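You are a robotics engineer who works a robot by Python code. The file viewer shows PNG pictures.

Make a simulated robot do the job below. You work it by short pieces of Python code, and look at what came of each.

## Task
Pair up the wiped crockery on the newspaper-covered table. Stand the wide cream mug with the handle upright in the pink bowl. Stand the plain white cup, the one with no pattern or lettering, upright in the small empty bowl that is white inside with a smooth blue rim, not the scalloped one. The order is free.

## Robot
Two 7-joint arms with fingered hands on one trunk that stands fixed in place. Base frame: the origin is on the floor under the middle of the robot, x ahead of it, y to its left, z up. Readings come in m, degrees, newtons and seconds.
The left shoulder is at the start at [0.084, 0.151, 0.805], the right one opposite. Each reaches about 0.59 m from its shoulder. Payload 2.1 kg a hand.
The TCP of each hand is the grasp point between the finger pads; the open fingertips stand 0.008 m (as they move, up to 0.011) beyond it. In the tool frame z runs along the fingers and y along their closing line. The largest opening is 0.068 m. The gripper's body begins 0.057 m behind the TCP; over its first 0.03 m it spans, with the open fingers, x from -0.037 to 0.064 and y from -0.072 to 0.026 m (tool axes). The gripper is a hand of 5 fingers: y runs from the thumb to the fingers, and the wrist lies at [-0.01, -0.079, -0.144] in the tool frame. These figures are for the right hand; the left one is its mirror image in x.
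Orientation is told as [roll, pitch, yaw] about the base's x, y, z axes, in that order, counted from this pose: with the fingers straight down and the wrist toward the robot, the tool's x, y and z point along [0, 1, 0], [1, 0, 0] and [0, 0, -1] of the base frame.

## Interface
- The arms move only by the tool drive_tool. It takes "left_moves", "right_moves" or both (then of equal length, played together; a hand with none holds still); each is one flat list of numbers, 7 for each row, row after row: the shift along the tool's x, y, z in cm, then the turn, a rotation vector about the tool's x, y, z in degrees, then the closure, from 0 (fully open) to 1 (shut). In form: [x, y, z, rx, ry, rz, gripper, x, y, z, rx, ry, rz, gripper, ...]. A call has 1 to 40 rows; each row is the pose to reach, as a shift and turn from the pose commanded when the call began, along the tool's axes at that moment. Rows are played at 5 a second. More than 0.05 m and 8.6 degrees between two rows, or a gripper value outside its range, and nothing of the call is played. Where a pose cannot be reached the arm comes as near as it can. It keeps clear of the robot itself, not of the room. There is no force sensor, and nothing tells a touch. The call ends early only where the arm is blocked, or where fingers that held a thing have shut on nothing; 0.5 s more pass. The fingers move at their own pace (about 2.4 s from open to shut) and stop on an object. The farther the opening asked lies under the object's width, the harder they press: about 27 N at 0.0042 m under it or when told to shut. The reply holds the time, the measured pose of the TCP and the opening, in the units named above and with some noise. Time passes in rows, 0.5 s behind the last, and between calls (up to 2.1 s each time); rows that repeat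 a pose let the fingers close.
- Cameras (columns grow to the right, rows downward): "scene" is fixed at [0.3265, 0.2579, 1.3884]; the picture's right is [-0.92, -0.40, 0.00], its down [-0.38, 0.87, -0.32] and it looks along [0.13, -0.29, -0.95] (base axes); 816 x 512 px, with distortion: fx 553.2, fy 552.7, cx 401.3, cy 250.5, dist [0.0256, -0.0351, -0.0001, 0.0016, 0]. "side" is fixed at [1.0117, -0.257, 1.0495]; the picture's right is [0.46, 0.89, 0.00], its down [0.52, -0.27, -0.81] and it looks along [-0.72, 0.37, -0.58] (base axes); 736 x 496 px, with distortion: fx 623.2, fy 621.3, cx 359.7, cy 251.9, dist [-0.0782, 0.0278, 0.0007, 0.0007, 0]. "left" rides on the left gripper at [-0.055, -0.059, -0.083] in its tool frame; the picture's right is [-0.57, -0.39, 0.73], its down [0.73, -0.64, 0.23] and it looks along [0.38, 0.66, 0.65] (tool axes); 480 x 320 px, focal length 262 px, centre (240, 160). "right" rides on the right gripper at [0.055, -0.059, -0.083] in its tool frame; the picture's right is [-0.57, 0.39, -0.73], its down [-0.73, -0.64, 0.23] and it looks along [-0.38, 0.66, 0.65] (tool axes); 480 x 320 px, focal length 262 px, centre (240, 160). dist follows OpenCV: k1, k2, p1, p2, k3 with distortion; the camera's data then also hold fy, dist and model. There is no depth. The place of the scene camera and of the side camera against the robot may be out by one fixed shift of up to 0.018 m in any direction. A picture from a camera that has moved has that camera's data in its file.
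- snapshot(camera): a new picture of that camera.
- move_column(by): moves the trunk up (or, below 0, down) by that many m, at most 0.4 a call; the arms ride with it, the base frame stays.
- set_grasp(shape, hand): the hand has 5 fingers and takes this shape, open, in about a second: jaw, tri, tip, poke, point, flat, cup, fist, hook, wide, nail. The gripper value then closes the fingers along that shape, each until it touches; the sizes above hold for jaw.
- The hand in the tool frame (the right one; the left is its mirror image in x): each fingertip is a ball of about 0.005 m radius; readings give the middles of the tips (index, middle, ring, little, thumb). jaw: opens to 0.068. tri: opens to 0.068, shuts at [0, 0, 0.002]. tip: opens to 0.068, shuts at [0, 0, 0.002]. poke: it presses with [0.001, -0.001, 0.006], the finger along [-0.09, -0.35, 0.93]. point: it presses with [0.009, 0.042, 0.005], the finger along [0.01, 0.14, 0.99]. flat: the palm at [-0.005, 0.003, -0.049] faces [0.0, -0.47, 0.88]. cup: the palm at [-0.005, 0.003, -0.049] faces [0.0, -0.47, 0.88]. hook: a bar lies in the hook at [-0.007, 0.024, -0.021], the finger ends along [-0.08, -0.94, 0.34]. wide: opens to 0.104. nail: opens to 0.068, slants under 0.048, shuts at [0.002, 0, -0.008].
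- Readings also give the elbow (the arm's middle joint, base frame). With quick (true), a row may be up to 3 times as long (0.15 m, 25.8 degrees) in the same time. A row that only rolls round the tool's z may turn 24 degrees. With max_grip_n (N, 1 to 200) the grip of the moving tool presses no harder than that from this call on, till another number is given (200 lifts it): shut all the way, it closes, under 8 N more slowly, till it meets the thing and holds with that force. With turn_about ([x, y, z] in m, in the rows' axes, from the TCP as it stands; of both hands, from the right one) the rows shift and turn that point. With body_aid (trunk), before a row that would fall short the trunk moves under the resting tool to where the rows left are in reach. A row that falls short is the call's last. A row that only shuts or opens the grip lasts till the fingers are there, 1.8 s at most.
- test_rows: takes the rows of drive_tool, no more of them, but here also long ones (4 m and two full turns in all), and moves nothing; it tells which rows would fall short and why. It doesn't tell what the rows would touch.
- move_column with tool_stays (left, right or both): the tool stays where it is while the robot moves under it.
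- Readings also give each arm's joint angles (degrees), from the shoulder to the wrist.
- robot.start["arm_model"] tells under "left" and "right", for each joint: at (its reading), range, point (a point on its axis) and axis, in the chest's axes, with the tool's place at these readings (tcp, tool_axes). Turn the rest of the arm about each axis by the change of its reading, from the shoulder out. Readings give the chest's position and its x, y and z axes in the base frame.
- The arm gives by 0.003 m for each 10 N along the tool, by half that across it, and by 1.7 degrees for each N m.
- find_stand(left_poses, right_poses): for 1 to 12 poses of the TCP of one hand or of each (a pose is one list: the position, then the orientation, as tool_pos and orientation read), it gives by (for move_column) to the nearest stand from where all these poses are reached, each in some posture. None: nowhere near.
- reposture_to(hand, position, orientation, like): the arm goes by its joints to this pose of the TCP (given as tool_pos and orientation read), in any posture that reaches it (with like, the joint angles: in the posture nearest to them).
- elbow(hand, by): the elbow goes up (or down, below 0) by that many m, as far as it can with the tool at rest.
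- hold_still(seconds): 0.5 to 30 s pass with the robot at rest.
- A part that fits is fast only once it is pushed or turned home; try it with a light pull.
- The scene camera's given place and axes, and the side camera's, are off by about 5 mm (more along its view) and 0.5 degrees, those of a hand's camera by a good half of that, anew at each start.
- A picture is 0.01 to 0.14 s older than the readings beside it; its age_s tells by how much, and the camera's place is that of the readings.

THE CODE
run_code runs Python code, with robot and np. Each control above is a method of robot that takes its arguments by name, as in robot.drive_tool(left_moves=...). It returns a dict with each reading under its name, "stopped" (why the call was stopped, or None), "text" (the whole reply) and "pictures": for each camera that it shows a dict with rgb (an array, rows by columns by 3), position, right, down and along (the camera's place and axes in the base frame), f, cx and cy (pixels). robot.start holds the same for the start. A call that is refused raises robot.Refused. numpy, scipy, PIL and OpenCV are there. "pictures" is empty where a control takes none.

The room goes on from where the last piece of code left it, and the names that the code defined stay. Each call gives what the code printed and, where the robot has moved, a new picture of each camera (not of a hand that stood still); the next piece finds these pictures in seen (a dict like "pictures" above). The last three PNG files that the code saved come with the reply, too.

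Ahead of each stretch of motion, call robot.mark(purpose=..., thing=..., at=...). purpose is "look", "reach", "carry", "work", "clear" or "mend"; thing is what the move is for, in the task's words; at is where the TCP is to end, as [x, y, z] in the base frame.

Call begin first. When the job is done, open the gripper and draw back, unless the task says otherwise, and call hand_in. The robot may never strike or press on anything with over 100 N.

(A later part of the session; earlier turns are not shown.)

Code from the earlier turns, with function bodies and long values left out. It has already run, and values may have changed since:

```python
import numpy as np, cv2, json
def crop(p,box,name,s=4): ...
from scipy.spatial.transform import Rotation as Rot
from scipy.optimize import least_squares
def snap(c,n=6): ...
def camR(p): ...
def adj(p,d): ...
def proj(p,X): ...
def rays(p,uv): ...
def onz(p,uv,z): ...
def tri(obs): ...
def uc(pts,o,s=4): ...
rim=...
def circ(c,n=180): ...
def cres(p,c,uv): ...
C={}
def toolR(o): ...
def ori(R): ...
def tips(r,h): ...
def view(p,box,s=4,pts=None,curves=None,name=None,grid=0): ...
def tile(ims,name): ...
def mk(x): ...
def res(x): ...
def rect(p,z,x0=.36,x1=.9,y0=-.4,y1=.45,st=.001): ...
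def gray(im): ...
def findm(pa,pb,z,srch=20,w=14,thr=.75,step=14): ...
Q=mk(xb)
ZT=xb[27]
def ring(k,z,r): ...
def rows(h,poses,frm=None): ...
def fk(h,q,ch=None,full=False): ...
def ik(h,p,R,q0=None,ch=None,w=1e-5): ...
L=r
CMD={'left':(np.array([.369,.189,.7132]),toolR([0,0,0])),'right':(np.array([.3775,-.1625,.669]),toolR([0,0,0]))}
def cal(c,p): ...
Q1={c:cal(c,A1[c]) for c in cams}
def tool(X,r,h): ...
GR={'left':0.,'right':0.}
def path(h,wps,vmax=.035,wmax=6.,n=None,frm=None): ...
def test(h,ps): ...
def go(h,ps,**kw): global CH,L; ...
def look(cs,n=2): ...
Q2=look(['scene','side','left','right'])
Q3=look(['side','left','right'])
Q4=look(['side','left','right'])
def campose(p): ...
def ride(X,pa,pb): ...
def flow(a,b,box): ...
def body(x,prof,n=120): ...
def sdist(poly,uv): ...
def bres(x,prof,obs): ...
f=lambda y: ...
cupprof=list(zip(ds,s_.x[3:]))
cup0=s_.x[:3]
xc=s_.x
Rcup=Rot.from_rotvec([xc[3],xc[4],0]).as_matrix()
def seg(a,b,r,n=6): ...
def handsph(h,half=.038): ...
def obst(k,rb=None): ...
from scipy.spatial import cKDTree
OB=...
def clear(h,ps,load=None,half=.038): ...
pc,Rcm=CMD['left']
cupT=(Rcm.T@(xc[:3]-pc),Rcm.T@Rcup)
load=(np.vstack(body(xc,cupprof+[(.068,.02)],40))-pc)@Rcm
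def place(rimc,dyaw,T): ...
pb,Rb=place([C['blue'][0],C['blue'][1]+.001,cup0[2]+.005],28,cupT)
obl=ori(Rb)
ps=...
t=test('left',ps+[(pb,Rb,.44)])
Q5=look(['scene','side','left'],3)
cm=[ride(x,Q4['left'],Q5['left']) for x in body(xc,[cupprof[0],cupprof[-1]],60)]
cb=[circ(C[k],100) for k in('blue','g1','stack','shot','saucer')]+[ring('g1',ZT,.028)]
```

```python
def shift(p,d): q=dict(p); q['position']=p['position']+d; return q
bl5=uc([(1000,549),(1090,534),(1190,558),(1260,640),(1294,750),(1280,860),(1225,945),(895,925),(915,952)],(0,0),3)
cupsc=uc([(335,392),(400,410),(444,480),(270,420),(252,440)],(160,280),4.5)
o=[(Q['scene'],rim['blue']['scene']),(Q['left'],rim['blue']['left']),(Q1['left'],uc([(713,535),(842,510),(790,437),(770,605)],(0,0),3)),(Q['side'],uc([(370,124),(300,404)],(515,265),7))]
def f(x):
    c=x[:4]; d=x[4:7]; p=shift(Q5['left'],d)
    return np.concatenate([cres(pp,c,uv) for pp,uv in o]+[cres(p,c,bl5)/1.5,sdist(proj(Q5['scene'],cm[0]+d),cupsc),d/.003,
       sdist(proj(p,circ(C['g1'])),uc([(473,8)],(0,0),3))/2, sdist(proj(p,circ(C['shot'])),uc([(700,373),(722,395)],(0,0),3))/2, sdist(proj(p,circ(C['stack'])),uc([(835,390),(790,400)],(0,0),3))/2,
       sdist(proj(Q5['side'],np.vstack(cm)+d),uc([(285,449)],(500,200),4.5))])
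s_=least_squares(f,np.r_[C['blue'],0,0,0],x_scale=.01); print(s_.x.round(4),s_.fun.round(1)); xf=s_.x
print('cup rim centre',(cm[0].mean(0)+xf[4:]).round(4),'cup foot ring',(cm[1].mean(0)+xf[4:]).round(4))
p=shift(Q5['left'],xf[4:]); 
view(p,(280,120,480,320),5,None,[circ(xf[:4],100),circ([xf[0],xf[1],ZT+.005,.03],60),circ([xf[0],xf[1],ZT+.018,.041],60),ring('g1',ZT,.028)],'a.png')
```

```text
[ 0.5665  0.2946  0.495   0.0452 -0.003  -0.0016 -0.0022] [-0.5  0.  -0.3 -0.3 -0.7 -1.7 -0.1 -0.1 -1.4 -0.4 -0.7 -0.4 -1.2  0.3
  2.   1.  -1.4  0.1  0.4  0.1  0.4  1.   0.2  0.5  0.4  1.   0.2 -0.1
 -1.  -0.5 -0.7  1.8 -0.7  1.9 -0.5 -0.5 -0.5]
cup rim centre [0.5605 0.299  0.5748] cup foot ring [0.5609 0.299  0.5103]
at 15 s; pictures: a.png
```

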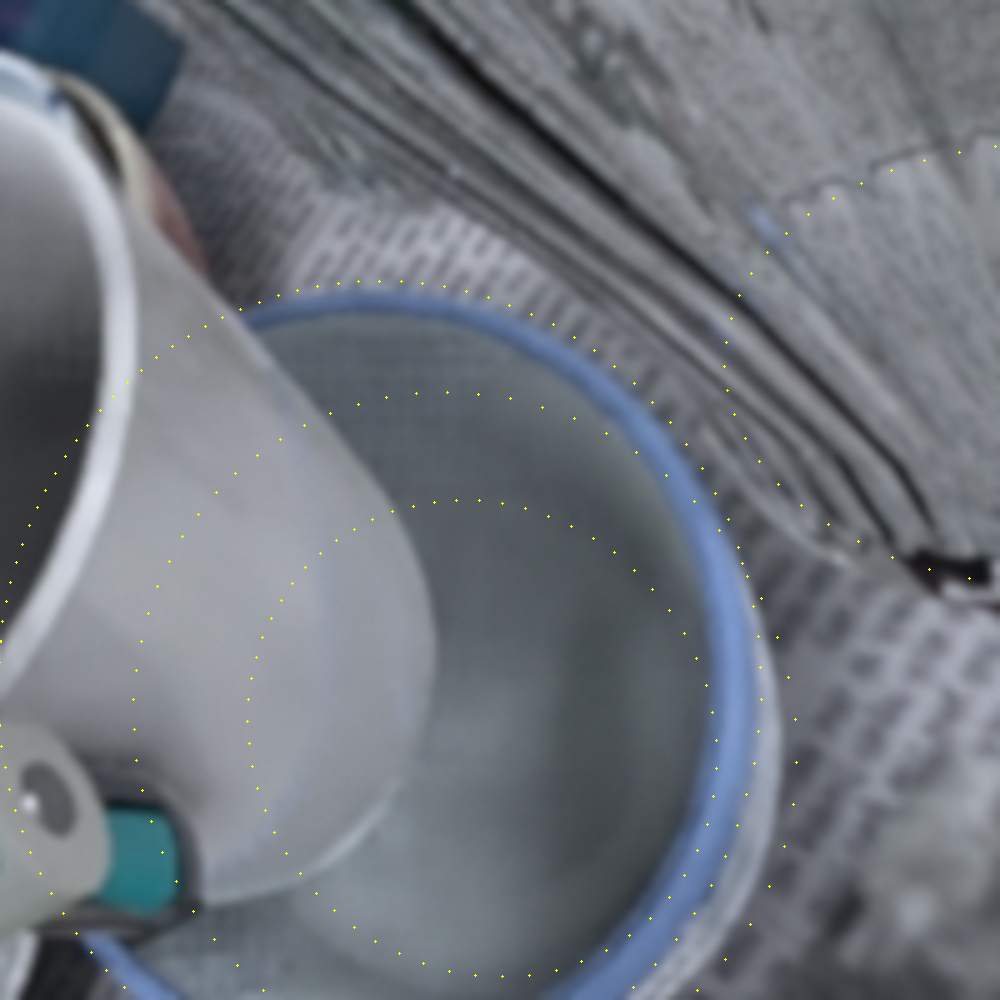

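```python
C['blue']=xf[:4].copy(); dL=xf[4:].copy()
p5=CMD['left'][0].copy(); pb=p5+[.0068,-.0035,-.051]
ps=path('left',[(p5+[.0062,-.003,-.022],obl,.44),(pb,obl,.44)],n=8)
print(clear('left',[(p+dL,R,g) for p,R,g in ps],load)); t=test('left',ps); print(t)
assert t.startswith('every')
robot.mark(purpose='carry',thing='plain white cup',at=[float(v) for v in pb])
go('left',ps)
Q6=look(['scene','side','left'],3); L6=L
print(flow(Q5['left'],Q6['left'],(270,150,310,240)), Q6['left']['position']-Q5['left']['position'])
cm=[ride(x,Q4['left'],Q6['left'])+dL for x in body(xc,[cupprof[0],cupprof[-1]],60)]
cb=[circ(C[k],100) for k in('blue','g1')]+[ring('g1',ZT,.028)]
view(shift(Q6['left'],dL),(0,0,480,320),3,None,cm+cb,'a.png')
tile([view(Q6['scene'],(160,280,320,450),4.5,None,cm+cb),view(Q6['side'],(500,200,660,380),4.5,None,cm+cb)],'b.png')
print(cm[0].mean(0))
```

```text
{('hand', 'g1'): (0.0275, 3), ('hand', 'shot'): (0.0276, 6), ('load', 'g1'): (0.0094, 3), ('load', 'blue'): (0.0123, 7), ('load', 'stack'): (0.0202, 6), ('hand', 'g2'): (0.039, 3), ('hand', 'blue'): (0.0074, 7), ('hand', 'stack'): (0.0133, 7), ('load', 'shot'): (0.0396, 6), ('load', 'saucer'): (0.0274, 7)}
every row is in reach
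left fingertips at the last pose, as now bent (base frame): [[0.606, 0.296, 0.524], [0.602, 0.307, 0.521], [0.597, 0.318, 0.52], [0.596, 0.329, 0.53], [0.536, 0.29, 0.506]]
stopped: None
t: 18.0
left_tool_pos: [0.5694, 0.2954, 0.5157]
left_orientation: [-8.0, -13.5, 8.8]
left_finger_gap: 0.0625
left_shape: wide
left_fingertips: [[-0.0025, 0.037, 0.0025], [0.0084, 0.0352, 0.0034], [0.018, 0.0312, 0.0014], [0.0285, 0.0335, -0.0103], [0.0004, -0.0352, 0.0025]]
left_joint angles: [77.1, 39.0, -49.5, 42.4, 64.9, -32.3, 3.9]
left_elbow: [0.2578, 0.2729, 0.6676]
left joints allow a turn about the tool's z of: [0.0, 0.0]
trunk travel left (down, up): [-0.001, 0.903]
chest position: [0.0785, 0.0011, 0.7631]
chest axes: [[0.94, -0.0001, -0.341], [0.0, 1.0, -0.0001], [0.341, 0.0001, 0.94]]
cmd [0.5703 0.2947 0.5172] [ -8.2 -13.5   8.6]
(array([-0.97,  0.17]), 0.977) [ 0.00589974 -0.0037008  -0.05099747]
[0.56654055 0.29542285 0.52402354]
at 18 s; pictures: scene, left, side, a.png, b.png
```

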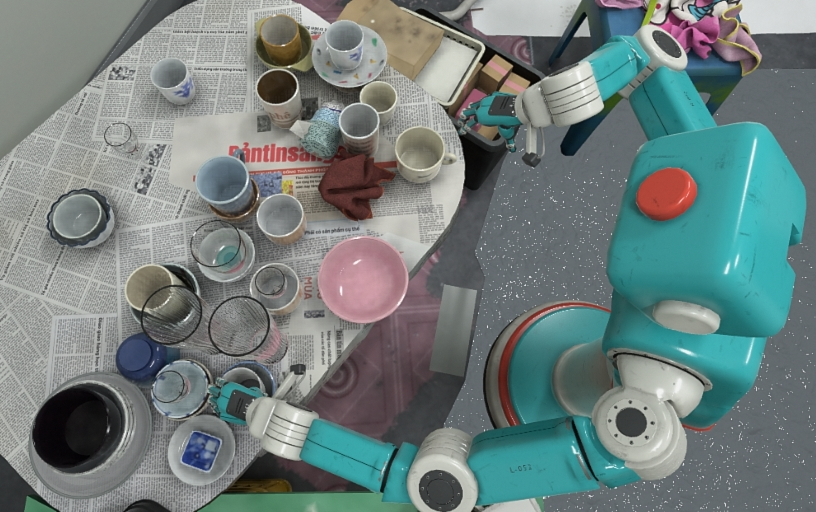

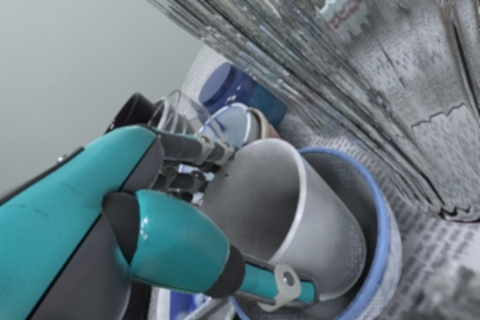

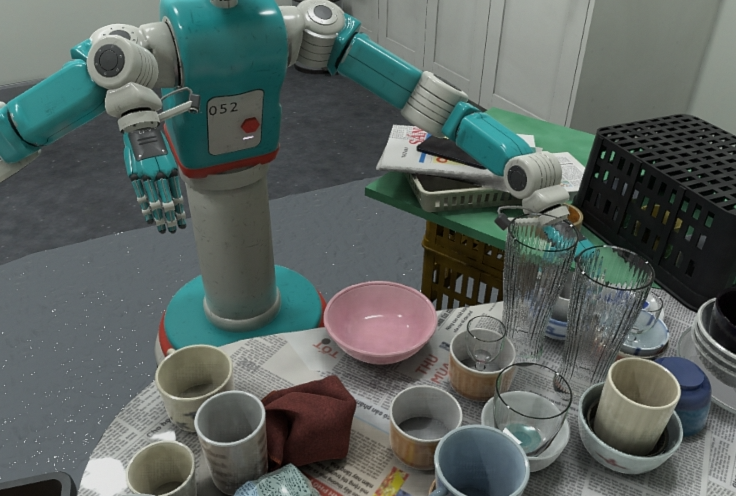

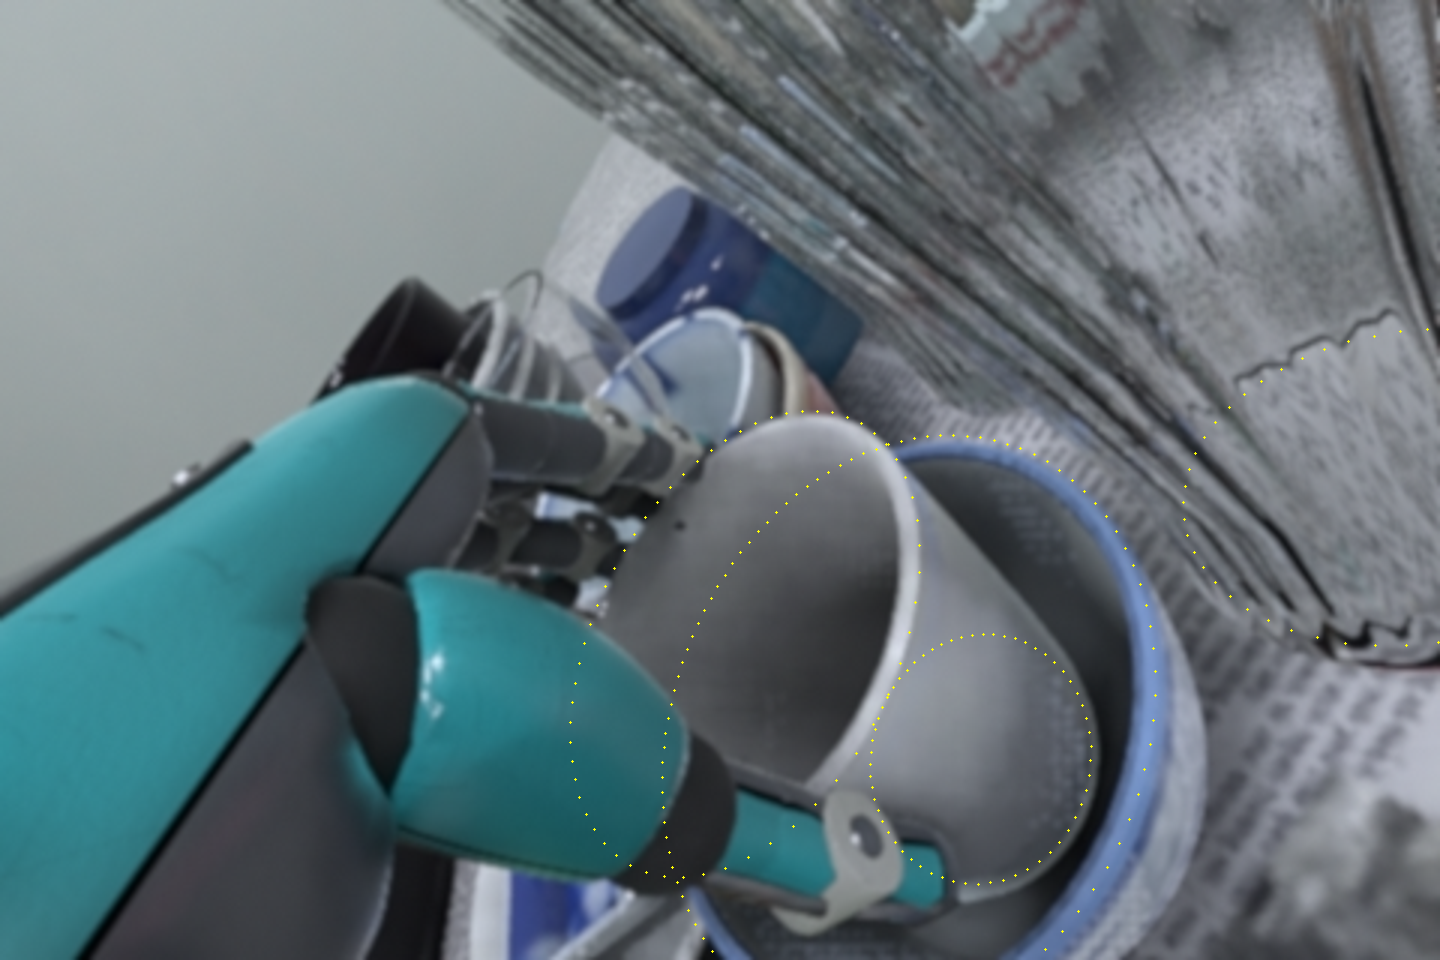

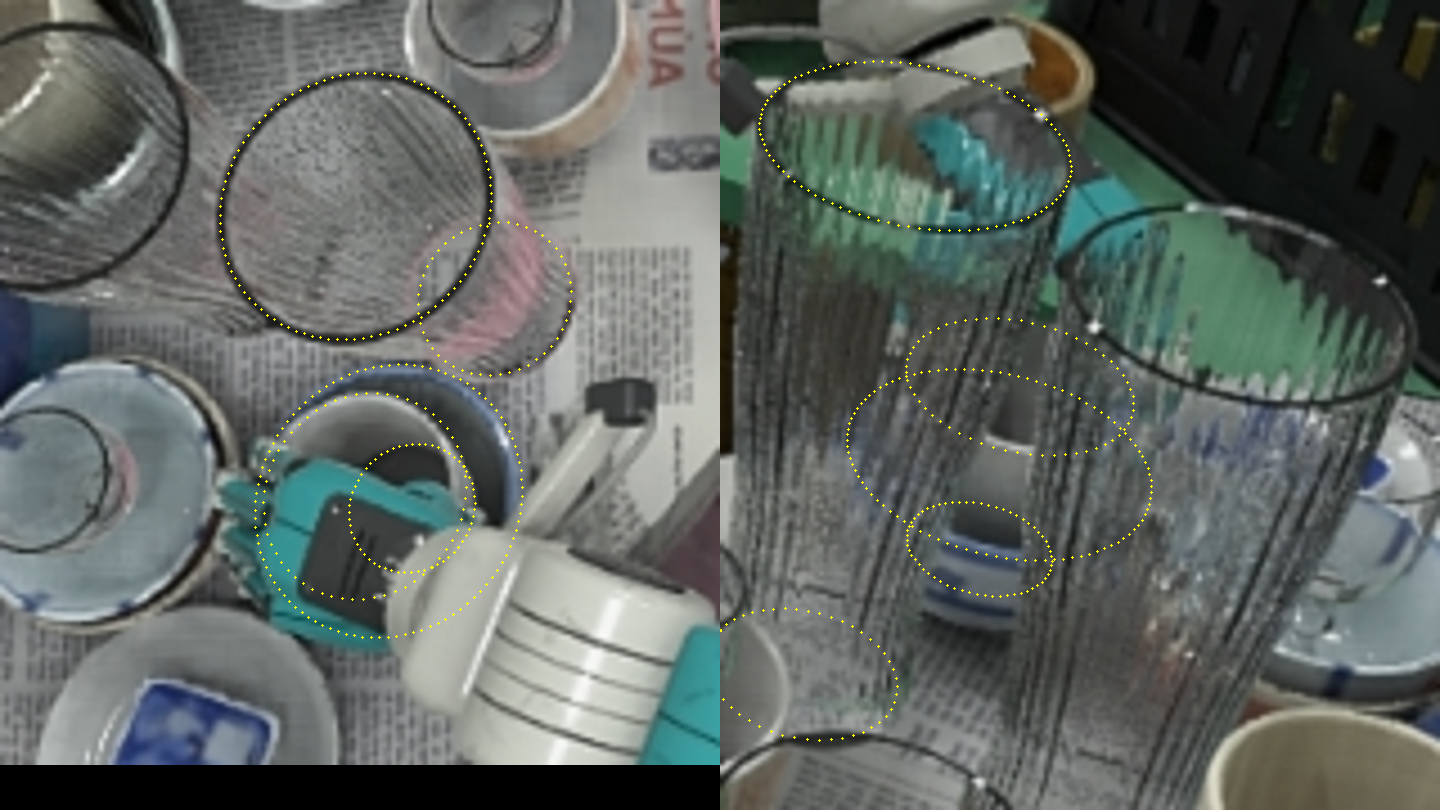

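```python
home=[.39,.285,.66]
GR['left']=.2
ps=[(pb,Rb,.2)]+path('left',[(pb+[-.002,.001,.036],obl,.2),(pb+[-.04,.006,.068],obl,.2),(home,[-4,-10,6],.2)],vmax=.035)
GR['left']=.44
OB['cup']=cKDTree(np.vstack(body(np.r_[cm[0].mean(0),0,0],cupprof,60)))
print(len(ps),clear('left',[(p+dL,R,g) for p,R,g in ps],None,.047)); t=test('left',ps); print(t)
assert t.startswith('every')
robot.mark(purpose='clear',thing='plain white cup',at=home)
go('left',ps)
Q7=look(['scene','side','left','right'],3); L7=L
tile([view(Q7['scene'],(160,280,320,450),4.5,None,cm[:1]+cb),view(Q7['left'],(200,90,360,260),4.5)],'b.png')
```

```text
12 {('hand', 'g1'): (0.0276, 2), ('hand', 'g2'): (0.0347, 2), ('hand', 'blue'): (0.0062, 0), ('hand', 'shot'): (0.0199, 0), ('hand', 'stack'): (0.0156, 0), ('hand', 'cup'): (0.0011, 0)}
every row is in reach
left fingertips at the last pose, as now bent (base frame): [[0.426, 0.286, 0.664], [0.423, 0.297, 0.662], [0.418, 0.306, 0.662], [0.417, 0.317, 0.673], [0.355, 0.282, 0.651]]
stopped: None
t: 21.7
left_tool_pos: [0.3876, 0.285, 0.6577]
left_orientation: [-4.1, -9.8, 5.9]
left_finger_gap: 0.0828
left_shape: wide
left_fingertips: [[-0.0046, 0.0462, -0.0019], [0.008, 0.0467, -0.0014], [0.0198, 0.0467, -0.0045], [0.0277, 0.0435, -0.0175], [-0.0001, -0.0475, -0.0028]]
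left_joint angles: [69.9, 99.2, -46.2, 125.7, 68.9, -50.8, 46.0]
left_elbow: [0.0895, 0.3678, 0.7814]
left joints allow a turn about the tool's z of: [190.0, -140.0]
trunk travel left (down, up): [-0.001, 0.903]
chest position: [0.0784, 0.0006, 0.7644]
chest axes: [[0.9407, -0.0001, -0.3392], [0.0, 1.0, -0.0003], [0.3392, 0.0003, 0.9407]]
cmd [0.39  0.285 0.66 ] [ -4. -10.   6.]
at 22 s; pictures: scene, left, side, b.png
```

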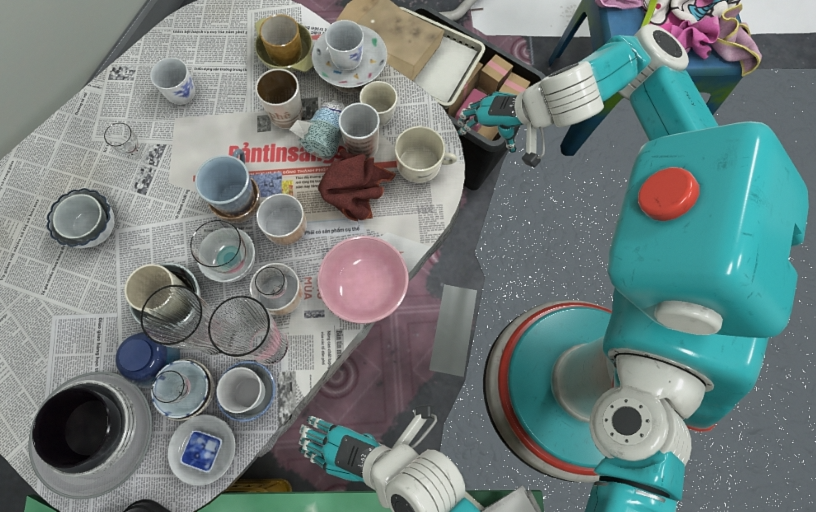

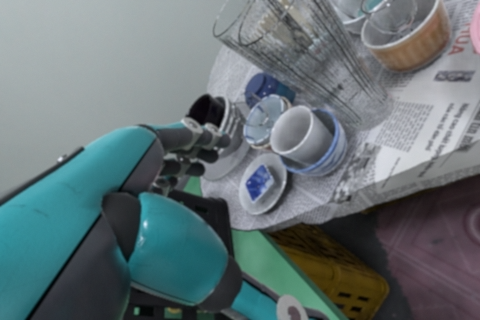

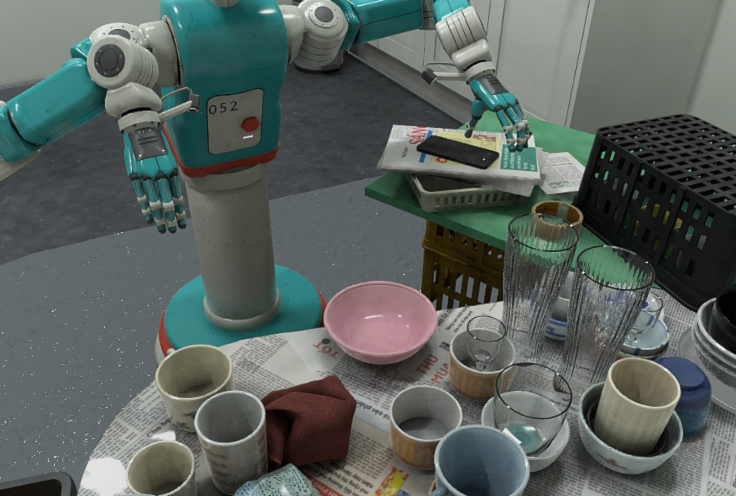

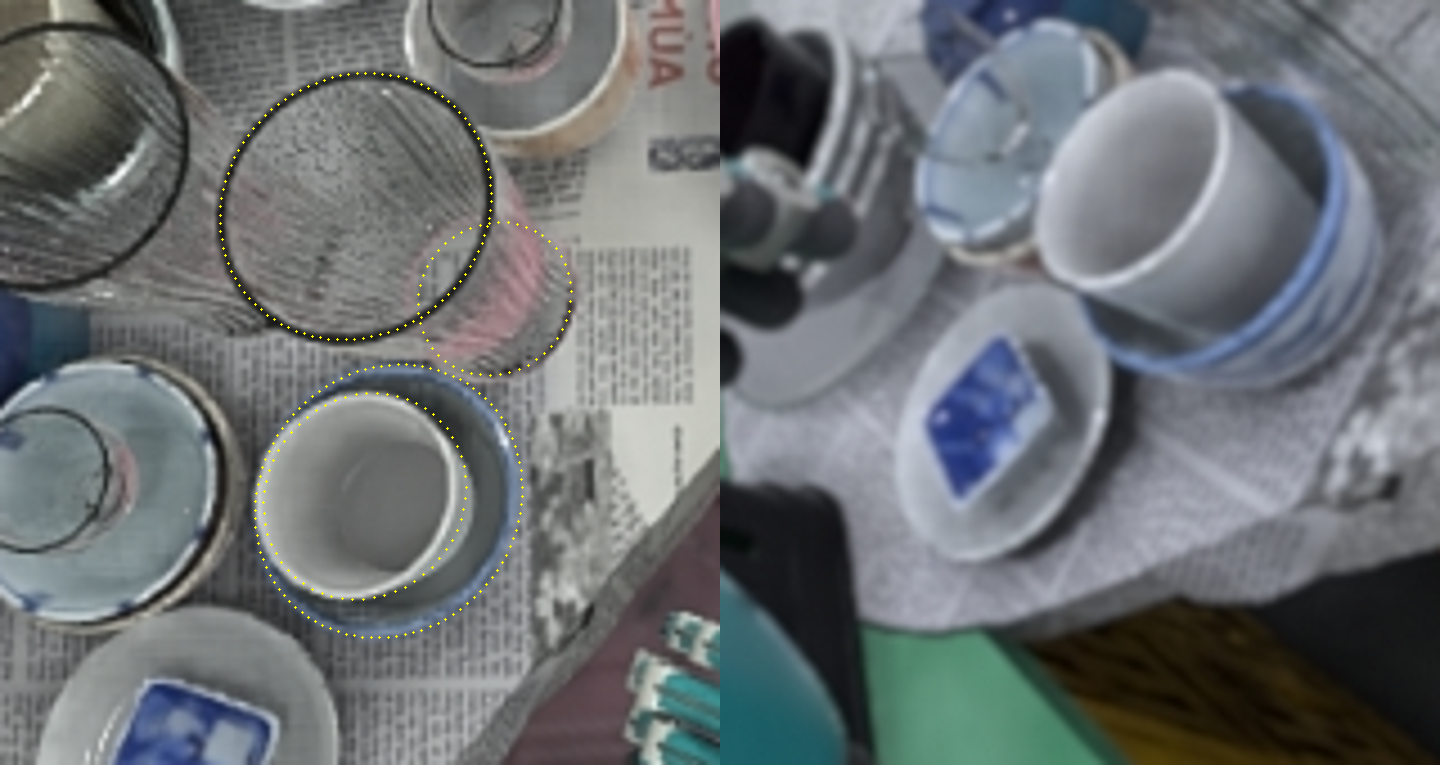

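```python
obm=[(Q['side'],'rim',rim['mug']['side']),(Q['right'],'rim',rim['mug']['right']),(Q['scene'],'rim',rim['mug']['scene']),
(Q1['right'],'rim',uc([(694,740),(979,770),(810,576),(860,917),(735,860),(925,630)],(0,0),4.5)),
(Q1['right'],'sil',uc([(596,780),(615,705),(680,642),(625,862),(670,900)],(0,0),4.5)),
(Q2['left'],'rim',uc([(937,100),(1020,186),(1200,118),(960,155)],(0,0),3)),
(Q2['left'],'sil',uc([(1080,255),(1150,295),(1230,308),(1340,285),(1430,232)],(0,0),3)),
(Q3['left'],'sil',uc([(930,108),(1030,182),(1140,218),(1280,183),(1400,90)],(0,0),3))]
ds=[0,.008,.022,.04,.054,.063]; r0=np.array([.0437,.043,.042,.0405,.039,.035])
s_=least_squares(lambda y:np.r_[bres(np.r_[y[:3],0,0],list(zip(ds,y[3:])),obm),(y[3:]-r0)*200],np.r_[C['mug'][:3],r0],x_scale=.01); print('mug',s_.x.round(4),np.abs(s_.fun).max())
mugprof=list(zip(ds,s_.x[3:])); mug0=s_.x[:3]
pinkprof=[(0,.0745),(.012,.067),(.024,.059),(.034,.05),(.042,.038)]
tile([view(Q7['side'],(315,270,445,380),5.5,None,body(np.r_[C['pink'][:3],0,0],pinkprof,50)),view(Q7['right'],(120,115,230,230),6,None,body(np.r_[mug0,0,0],mugprof,40))],'a.png')
# handle outline in its own vertical plane
ha=np.radians(194); hd=np.array([np.cos(ha),np.sin(ha),0]); hn=np.array([-hd[1],hd[0],0])
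for p,uv in[(Q['scene'],uc([(255,235),(320,245),(360,285),(320,330),(230,335)],(425,135),12)),(Q['right'],uc([(385,250),(340,370),(250,440),(205,380),(250,270)],(115,185),12))]:
    d=rays(p,uv); X=p['position']+d*(((mug0-p['position'])@hn)/(d@hn))[:,None]; print(np.c_[(X-mug0)@hd,X[:,2]-ZT].round(3).tolist())
def pinch(c,yaw,z,pitch=-15):
    a=np.radians(yaw); f_=np.array([np.cos(a),np.sin(a),0]); l_=np.array([-np.sin(a),np.cos(a),0])
    return np.array([c[0],c[1],z])-.038*f_+.013*l_,[0,pitch,yaw]
for y1,y2 in[(-10,20),(-4,22),(0,25)]:
    pm,om=pinch(mug0,y1,.498); pp,op=pinch(C['pink'],y2,.504)
    ps=path('right',[(pm+[0,0,.045],om,.41)])+[(pm,toolR(om),.41),(pm+[0,0,.08],toolR(om),1),(pp+[0,0,.075],toolR(op),1),(pp,toolR(op),1)]
    print(y1,y2,pm.round(3),pp.round(3),len(ps),test('right',ps).split('\n')[0]); q=L['right_joint angles']
    for p,R,g in ps[-5:]:
        q,e=ik('right',p,R,q); print('   ',q.round(0),round(e,4))
```

```text
mug [ 0.4865 -0.1867  0.5165  0.0438  0.043   0.042   0.0418  0.0398  0.0365] 1.7978634761843542
[[0.047, 0.06], [0.056, 0.06], [0.063, 0.05], [0.059, 0.035], [0.046, 0.029]]
[[0.044, 0.058], [0.058, 0.061], [0.064, 0.048], [0.056, 0.031], [0.043, 0.028]]
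-10 20 [ 0.451 -0.167  0.498] [0.44  0.059 0.504] 11 right hand would fall short: row 8 (row 8: joint 5 at its end (1 is at the shoulder); short by 0.02 m and 0.0 degrees; another posture of the arm reaches the last pose; with body_aid the robot looks for a place from which the rows are in reach)
    [  71.   56.  -69.  118. -164.   73. -103.] 0.0
    [ 123.   36. -147.  110. -164.   58.  -50.] 0.0082
    [ 129.   52. -131.  122. -152.   63.  -75.] 0.0
    [ 112.   15. -107.  105. -148.   65.  -88.] 0.0
    [ 107.    8. -123.   96. -160.   57.  -72.] 0.0
-4 22 [ 0.449 -0.171  0.498] [0.44  0.058 0.504] 11 right hand would fall short: row 8 (row 8: joint 5 at its end (1 is at the shoulder); short by 0.032 m and 0.0 degrees; another posture of the arm reaches the last pose; with body_aid the robot looks for a place from which the rows are in reach)
    [  67.   59.  -65.  118. -162.   66. -110.] 0.0
    [  81.   58.  -87.  110. -164.   57.  -99.] 0.0153
    [  89.   63.  -82.  122. -154.   67. -104.] 0.0
    [  97.   18.  -91.  106. -153.   70. -104.] 0.0
    [  99.   13. -113.   96. -162.   58.  -84.] 0.0
0 25 [ 0.448 -0.174  0.498] [0.44  0.056 0.504] 11 right hand would fall short: row 8 (row 8: joint 5 at its end (1 is at the shoulder); short by 0.018 m and 0.0 degrees; another posture of the arm reaches the last pose; with body_aid the robot looks for a place from which the rows are in reach)
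    [  67.   61.  -64.  118. -160.   60. -113.] 0.0
    [  41.   49.  -37.  110. -164.   57. -131.] 0.0089
    [  47.   48.  -28.  122. -156.   75. -137.] 0.0
    [  72.   14.  -63.  106. -162.   77. -132.] 0.0
    [  93.   17. -104.   97. -164.   56.  -95.] 0.0
at 22 s; pictures: scene, side, a.png
```

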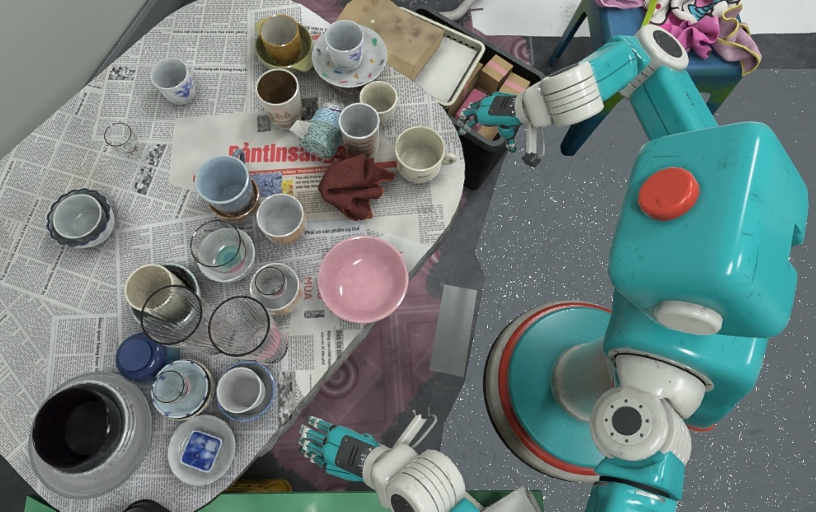

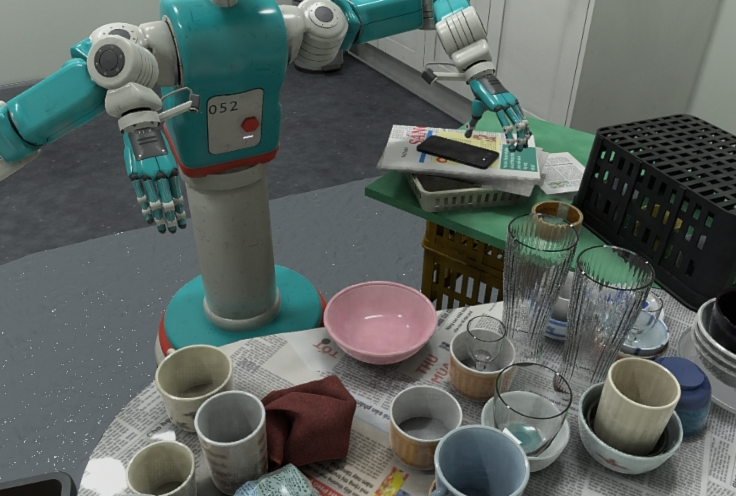

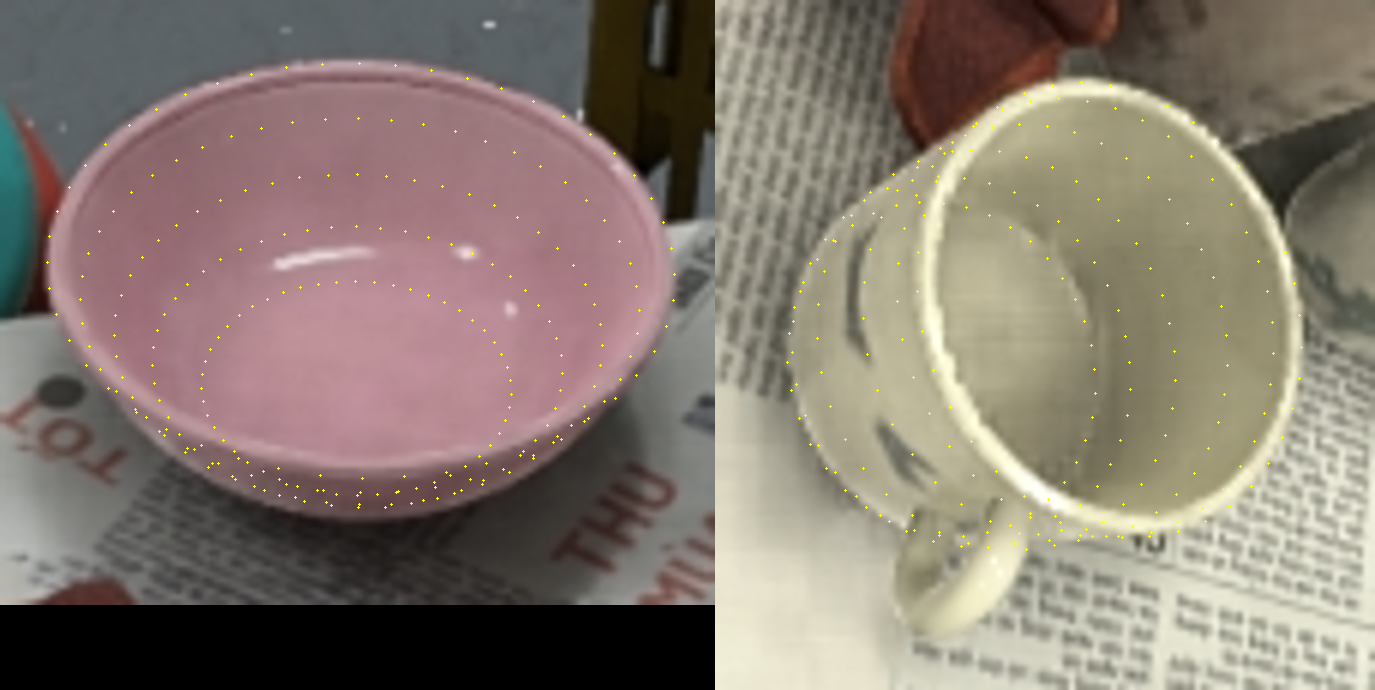

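```python
for pit in(-11,-9,-7,-5):
  for y1,y2 in[(-12,18),(-4,22)]:
    pm,om=pinch(mug0,y1,.498,pit); pp,op=pinch(C['pink'],y2,.502,pit)
    ps=path('right',[(pm+[0,0,.045],om,.41)])+[(pm+[0,0,.02],toolR(om),.41),(pm,toolR(om),.41),(pm+[0,0,.07],toolR(om),1),(pp+[0,0,.065],toolR(op),1),(pp,toolR(op),1)]
    print(pit,y1,y2,len(ps),test('right',ps).split('\n')[0][:140]); q=L['right_joint angles']
    for i,(p,R,g) in enumerate(ps):
        q,e=ik('right',p,R,q)
        if i in(len(ps)-4,len(ps)-1): print('   ',q.round(0),round(e,4),fk('right',q,full=True)[2][3].round(3))
```

```text
-11 -12 18 12 every row is in reach
    [  95.   51. -107.  109. -162.   64.  -82.] 0.0 [ 0.243 -0.306  0.71 ]
    [  95.   11. -105.   93. -157.   62.  -91.] 0.0 [ 0.305 -0.17   0.694]
-11 -4 22 12 every row is in reach
    [  85.   57.  -94.  110. -163.   57.  -95.] 0.0 [ 0.222 -0.319  0.696]
    [  93.   14. -103.   94. -158.   59.  -97.] 0.0 [ 0.302 -0.18   0.688]
-9 -12 18 12 every row is in reach
    [  85.   52.  -93.  108. -160.   66.  -91.] 0.0 [ 0.234 -0.308  0.691]
    [  93.   12. -101.   92. -155.   63.  -97.] 0.0 [ 0.303 -0.17   0.687]
-9 -4 22 12 every row is in reach
    [  87.   56.  -95.  109. -159.   56.  -97.] 0.0 [ 0.225 -0.318  0.699]
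    [  94.   14. -103.   93. -154.   59.  -99.] 0.0 [ 0.303 -0.178  0.692]
-7 -12 18 12 every row is in reach
    [  85.   52.  -91.  108. -157.   66.  -94.] 0.0 [ 0.234 -0.307  0.69 ]
    [  92.   12.  -99.   91. -153.   64. -100.] 0.0 [ 0.302 -0.169  0.684]
-7 -4 22 12 every row is in reach
    [  93.   56. -102.  108. -156.   55.  -95.] 0.0 [ 0.231 -0.316  0.711]
    [  92.   13.  -99.   92. -152.   60. -104.] 0.0 [ 0.302 -0.177  0.686]
-5 -12 18 12 every row is in reach
    [  79.   52.  -82.  107. -155.   68. -100.] 0.0 [ 0.23  -0.306  0.679]
    [  96.   10. -104.   89. -147.   61.  -98.] 0.0 [ 0.307 -0.165  0.699]
-5 -4 22 12 every row is in reach
    [  81.   56.  -86.  107. -152.   59. -106.] 0.0 [ 0.223 -0.316  0.69 ]
    [  99.   11. -107.   90. -146.   56.  -99.] 0.0 [ 0.308 -0.17   0.708]
at 22 s; pictures: scene, side
```

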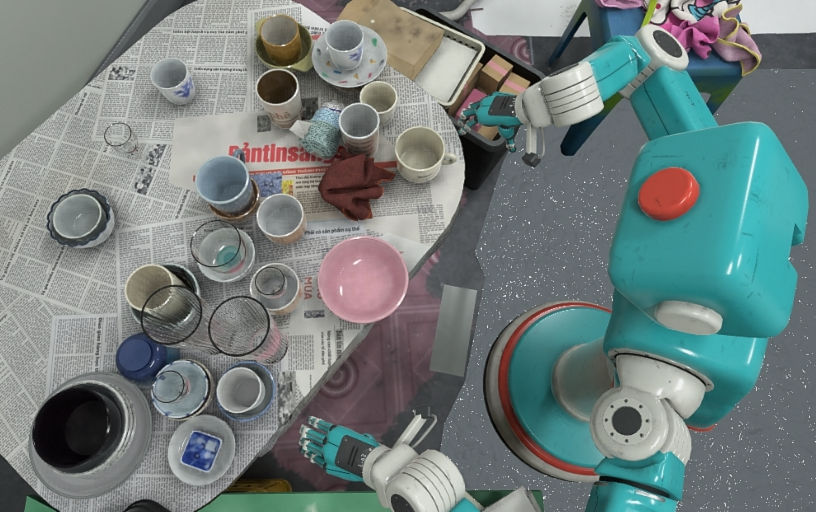

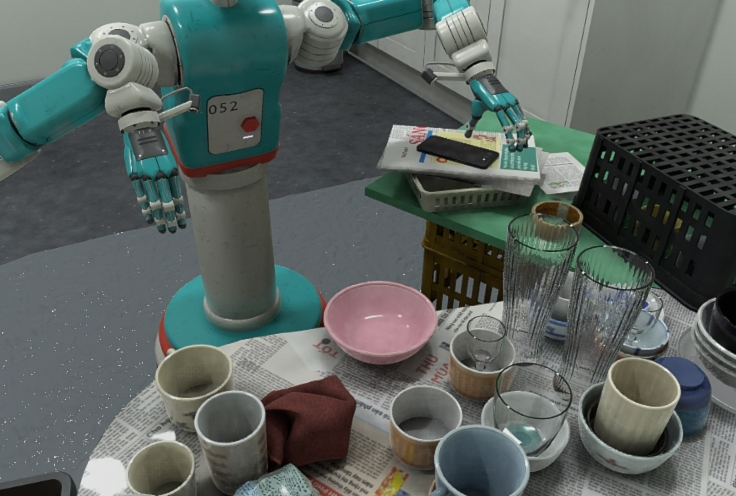

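```python
pm,om=pinch(mug0,-8,.497,-8); Rm=toolR(om)
ps=path('right',[(pm+[-.008,0,.08],[0,-7,-7],.42),(pm+[0,0,.04],om,.42)])
t=test('right',ps+[(pm,Rm,.42)]); print(len(ps),t,clear('right',ps+[(pm,Rm,.42)],None,.025))
assert t.startswith('every')
robot.mark(purpose='reach',thing='wide cream mug with the handle',at=[float(v) for v in pm])
go('right',ps)
Q8=look(['scene','side','right'],2); L8=L
cc=[circ(np.r_[mug0,.0438],90)]
view(Q8['right'],(0,0,480,320),3,tips(L,'right'),cc,'a.png')
tile([view(Q8['side'],(130,270,270,440),4.5,tips(L,'right'),cc),view(Q8['scene'],(380,100,500,220),6,tips(L,'right'),cc)],'b.png')
T=tips(L,'right'); print(np.c_[np.linalg.norm(T[:,:2]-mug0[:2],axis=1),T[:,2]].round(4))
```

```text
7 every row is in reach
right fingertips at the last pose, as now bent (base frame): [[0.488, -0.17, 0.5], [0.488, -0.181, 0.499], [0.486, -0.192, 0.502], [0.481, -0.201, 0.513], [0.412, -0.163, 0.49]] {}
stopped: None
t: 23.5
right_tool_pos: [0.4506, -0.1668, 0.5372]
right_orientation: [-0.4, -7.8, -7.9]
right_finger_gap: 0.0385
right_shape: jaw
right_fingertips: [[0.0044, 0.0241, 0.0034], [-0.007, 0.0239, 0.0028], [-0.0181, 0.0249, 0.0001], [-0.0291, 0.0273, -0.008], [-0.0011, -0.0238, 0.0025]]
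right_joint angles: [64.1, 52.0, -56.7, 114.3, -156.0, 74.4, -115.8]
right_elbow: [0.2101, -0.3094, 0.657]
right joints allow a turn about the tool's z of: [310.0, -40.0]
trunk travel left (down, up): [-0.001, 0.903]
chest position: [0.0785, 0.0006, 0.7644]
chest axes: [[0.9407, -0.0001, -0.3392], [0.0, 1.0, -0.0003], [0.3392, 0.0003, 0.9407]]
cmd [ 0.4506 -0.1685  0.537 ] [-0. -8. -8.]
[[0.0237 0.5371]
 [0.0162 0.5377]
 [0.014  0.5406]
 [0.0189 0.549 ]
 [0.063  0.5315]]
at 23 s; pictures: scene, right, side, a.png, b.png
```

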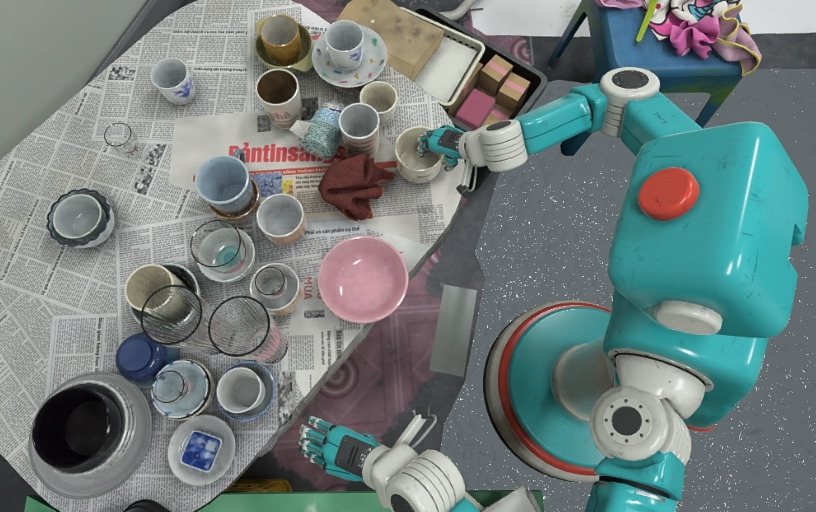

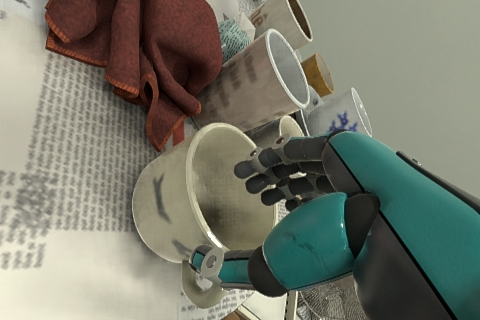

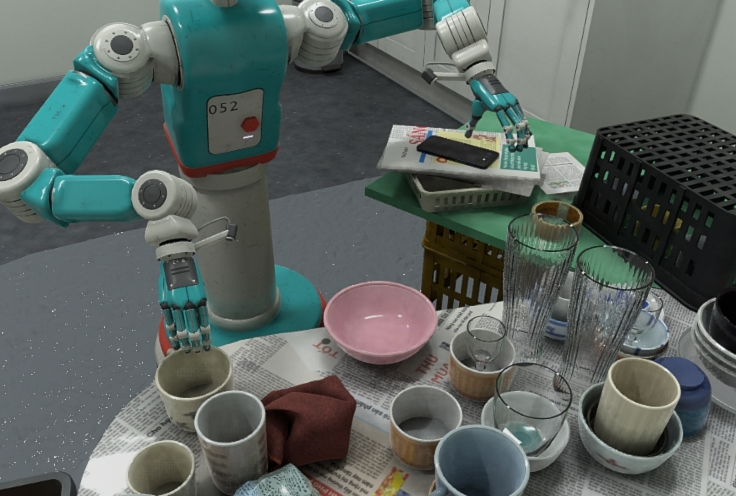

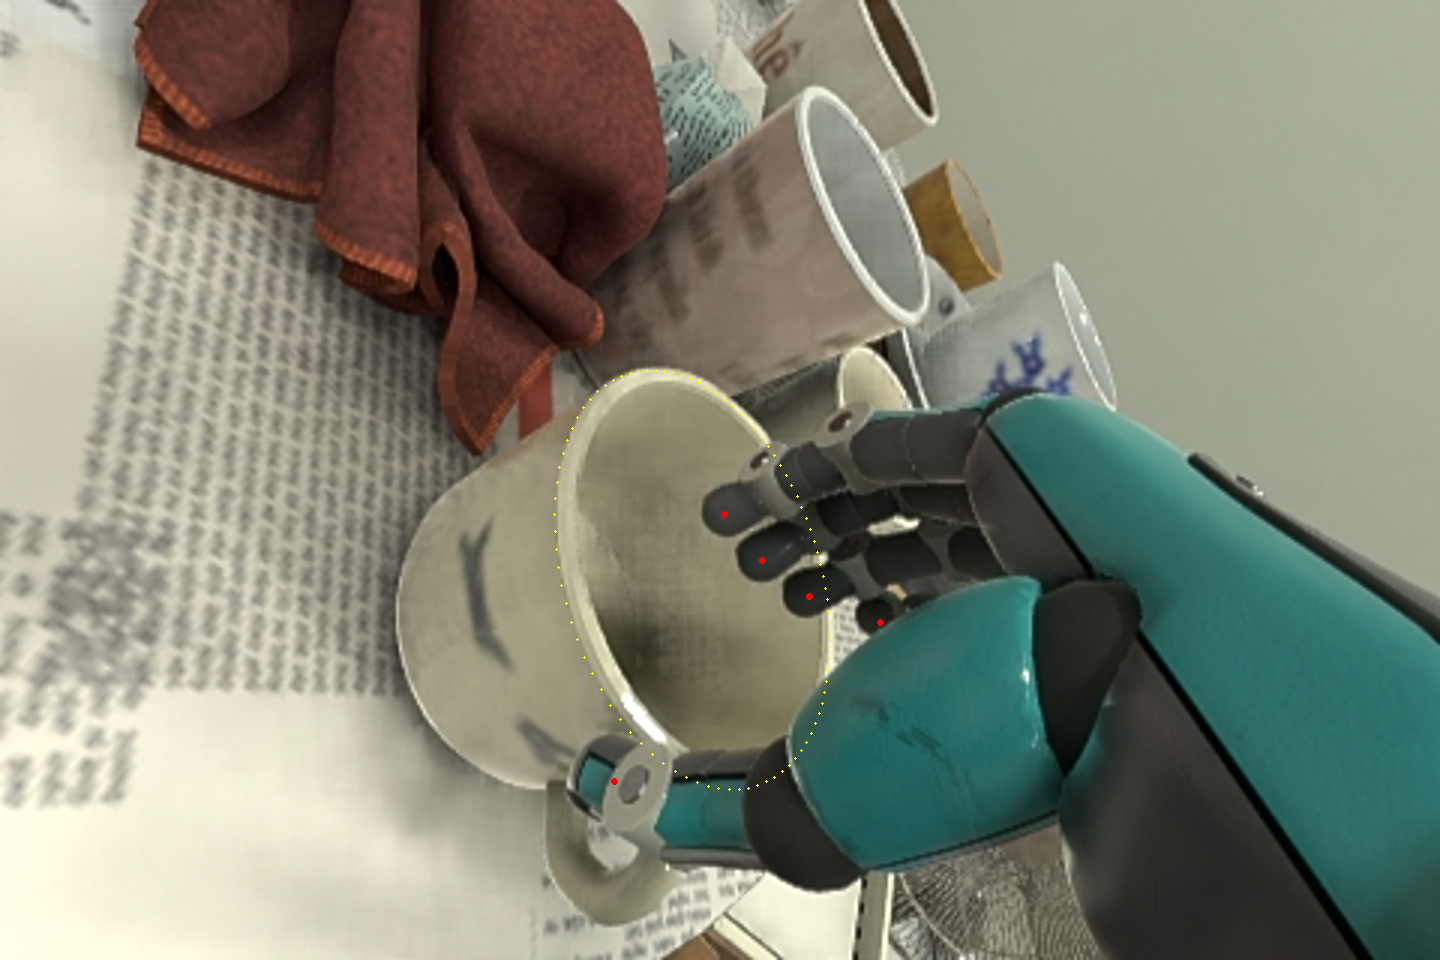

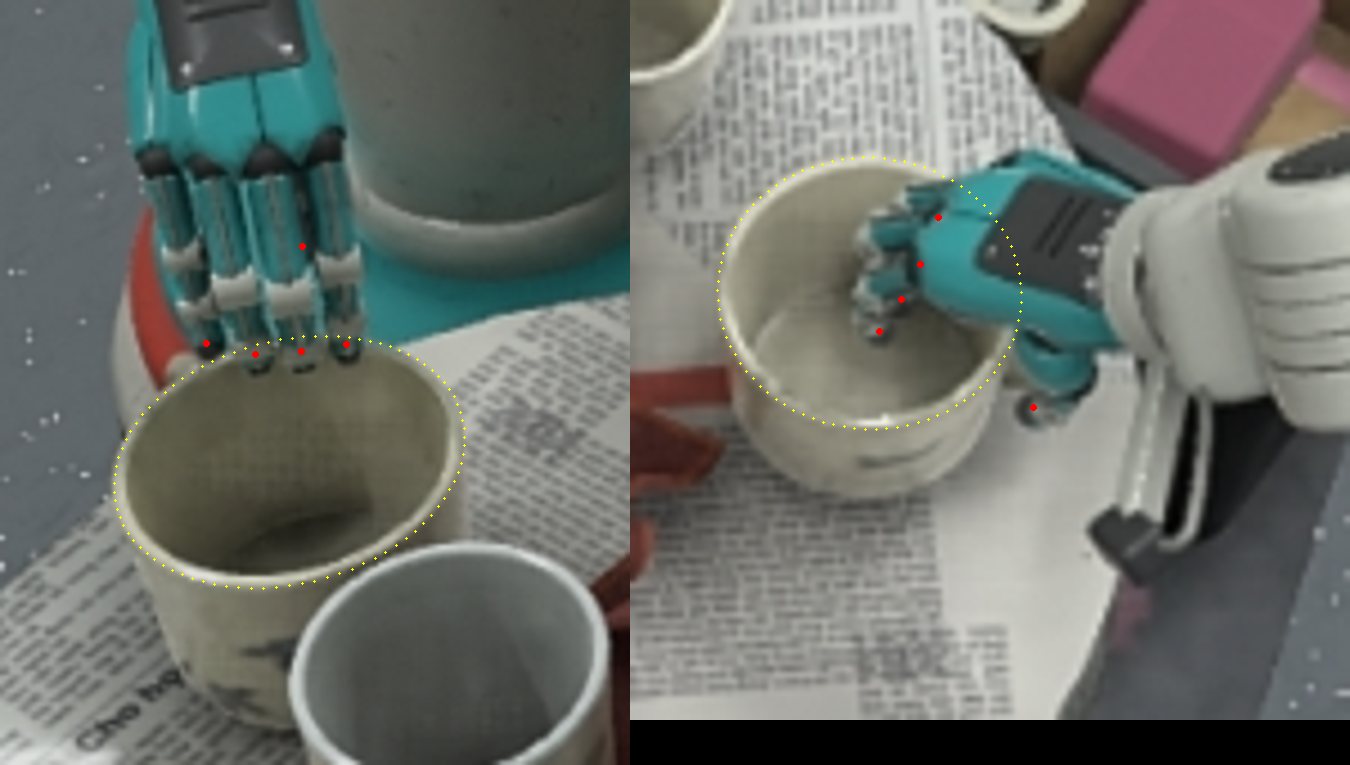

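```python
ps=path('right',[(pm,om,.52)],n=4)+[(pm,Rm,1.)]
go('right',ps,max_grip_n=27)
Q9=look(['scene','side','right'],2); L9=L
cc=body(np.r_[mug0,0,0],[mugprof[0],mugprof[-1]],70)
view(Q9['right'],(0,0,480,320),3,tips(L,'right'),cc,'a.png')
tile([view(Q9['side'],(130,270,270,440),4.5,tips(L,'right'),cc),view(Q9['scene'],(380,100,500,220),6,tips(L,'right'),cc)],'b.png')
T=tips(L,'right'); print(np.c_[np.linalg.norm(T[:,:2]-mug0[:2],axis=1),T[:,2]].round(4))
```

```text
stopped: None
t: 27.3
right_tool_pos: [0.451, -0.168, 0.496]
right_orientation: [-0.3, -7.9, -7.9]
right_finger_gap: 0.0
right_shape: jaw
right_fingertips: [[0.0027, 0.0064, 0.0031], [-0.0082, -0.0027, 0.0001], [-0.0174, -0.0055, -0.0018], [-0.0267, 0.0004, -0.008], [0.0077, 0.0001, -0.0005]]
right_joint angles: [59.2, 50.2, -59.3, 108.7, -162.5, 67.4, -113.3]
right_elbow: [0.2031, -0.3071, 0.6456]
right joints allow a turn about the tool's z of: [160.0, -40.0]
trunk travel left (down, up): [-0.001, 0.903]
chest position: [0.0784, 0.0007, 0.7644]
chest axes: [[0.9407, -0.0001, -0.3392], [0.0, 1.0, -0.0004], [0.3392, 0.0004, 0.9407]]
cmd [ 0.4506 -0.1685  0.497 ] [-0. -8. -8.]
[[0.035  0.4938]
 [0.0407 0.4956]
 [0.0436 0.4971]
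 [0.0406 0.5041]
 [0.0433 0.4965]]
at 27 s; pictures: scene, right, side, a.png, b.png
```

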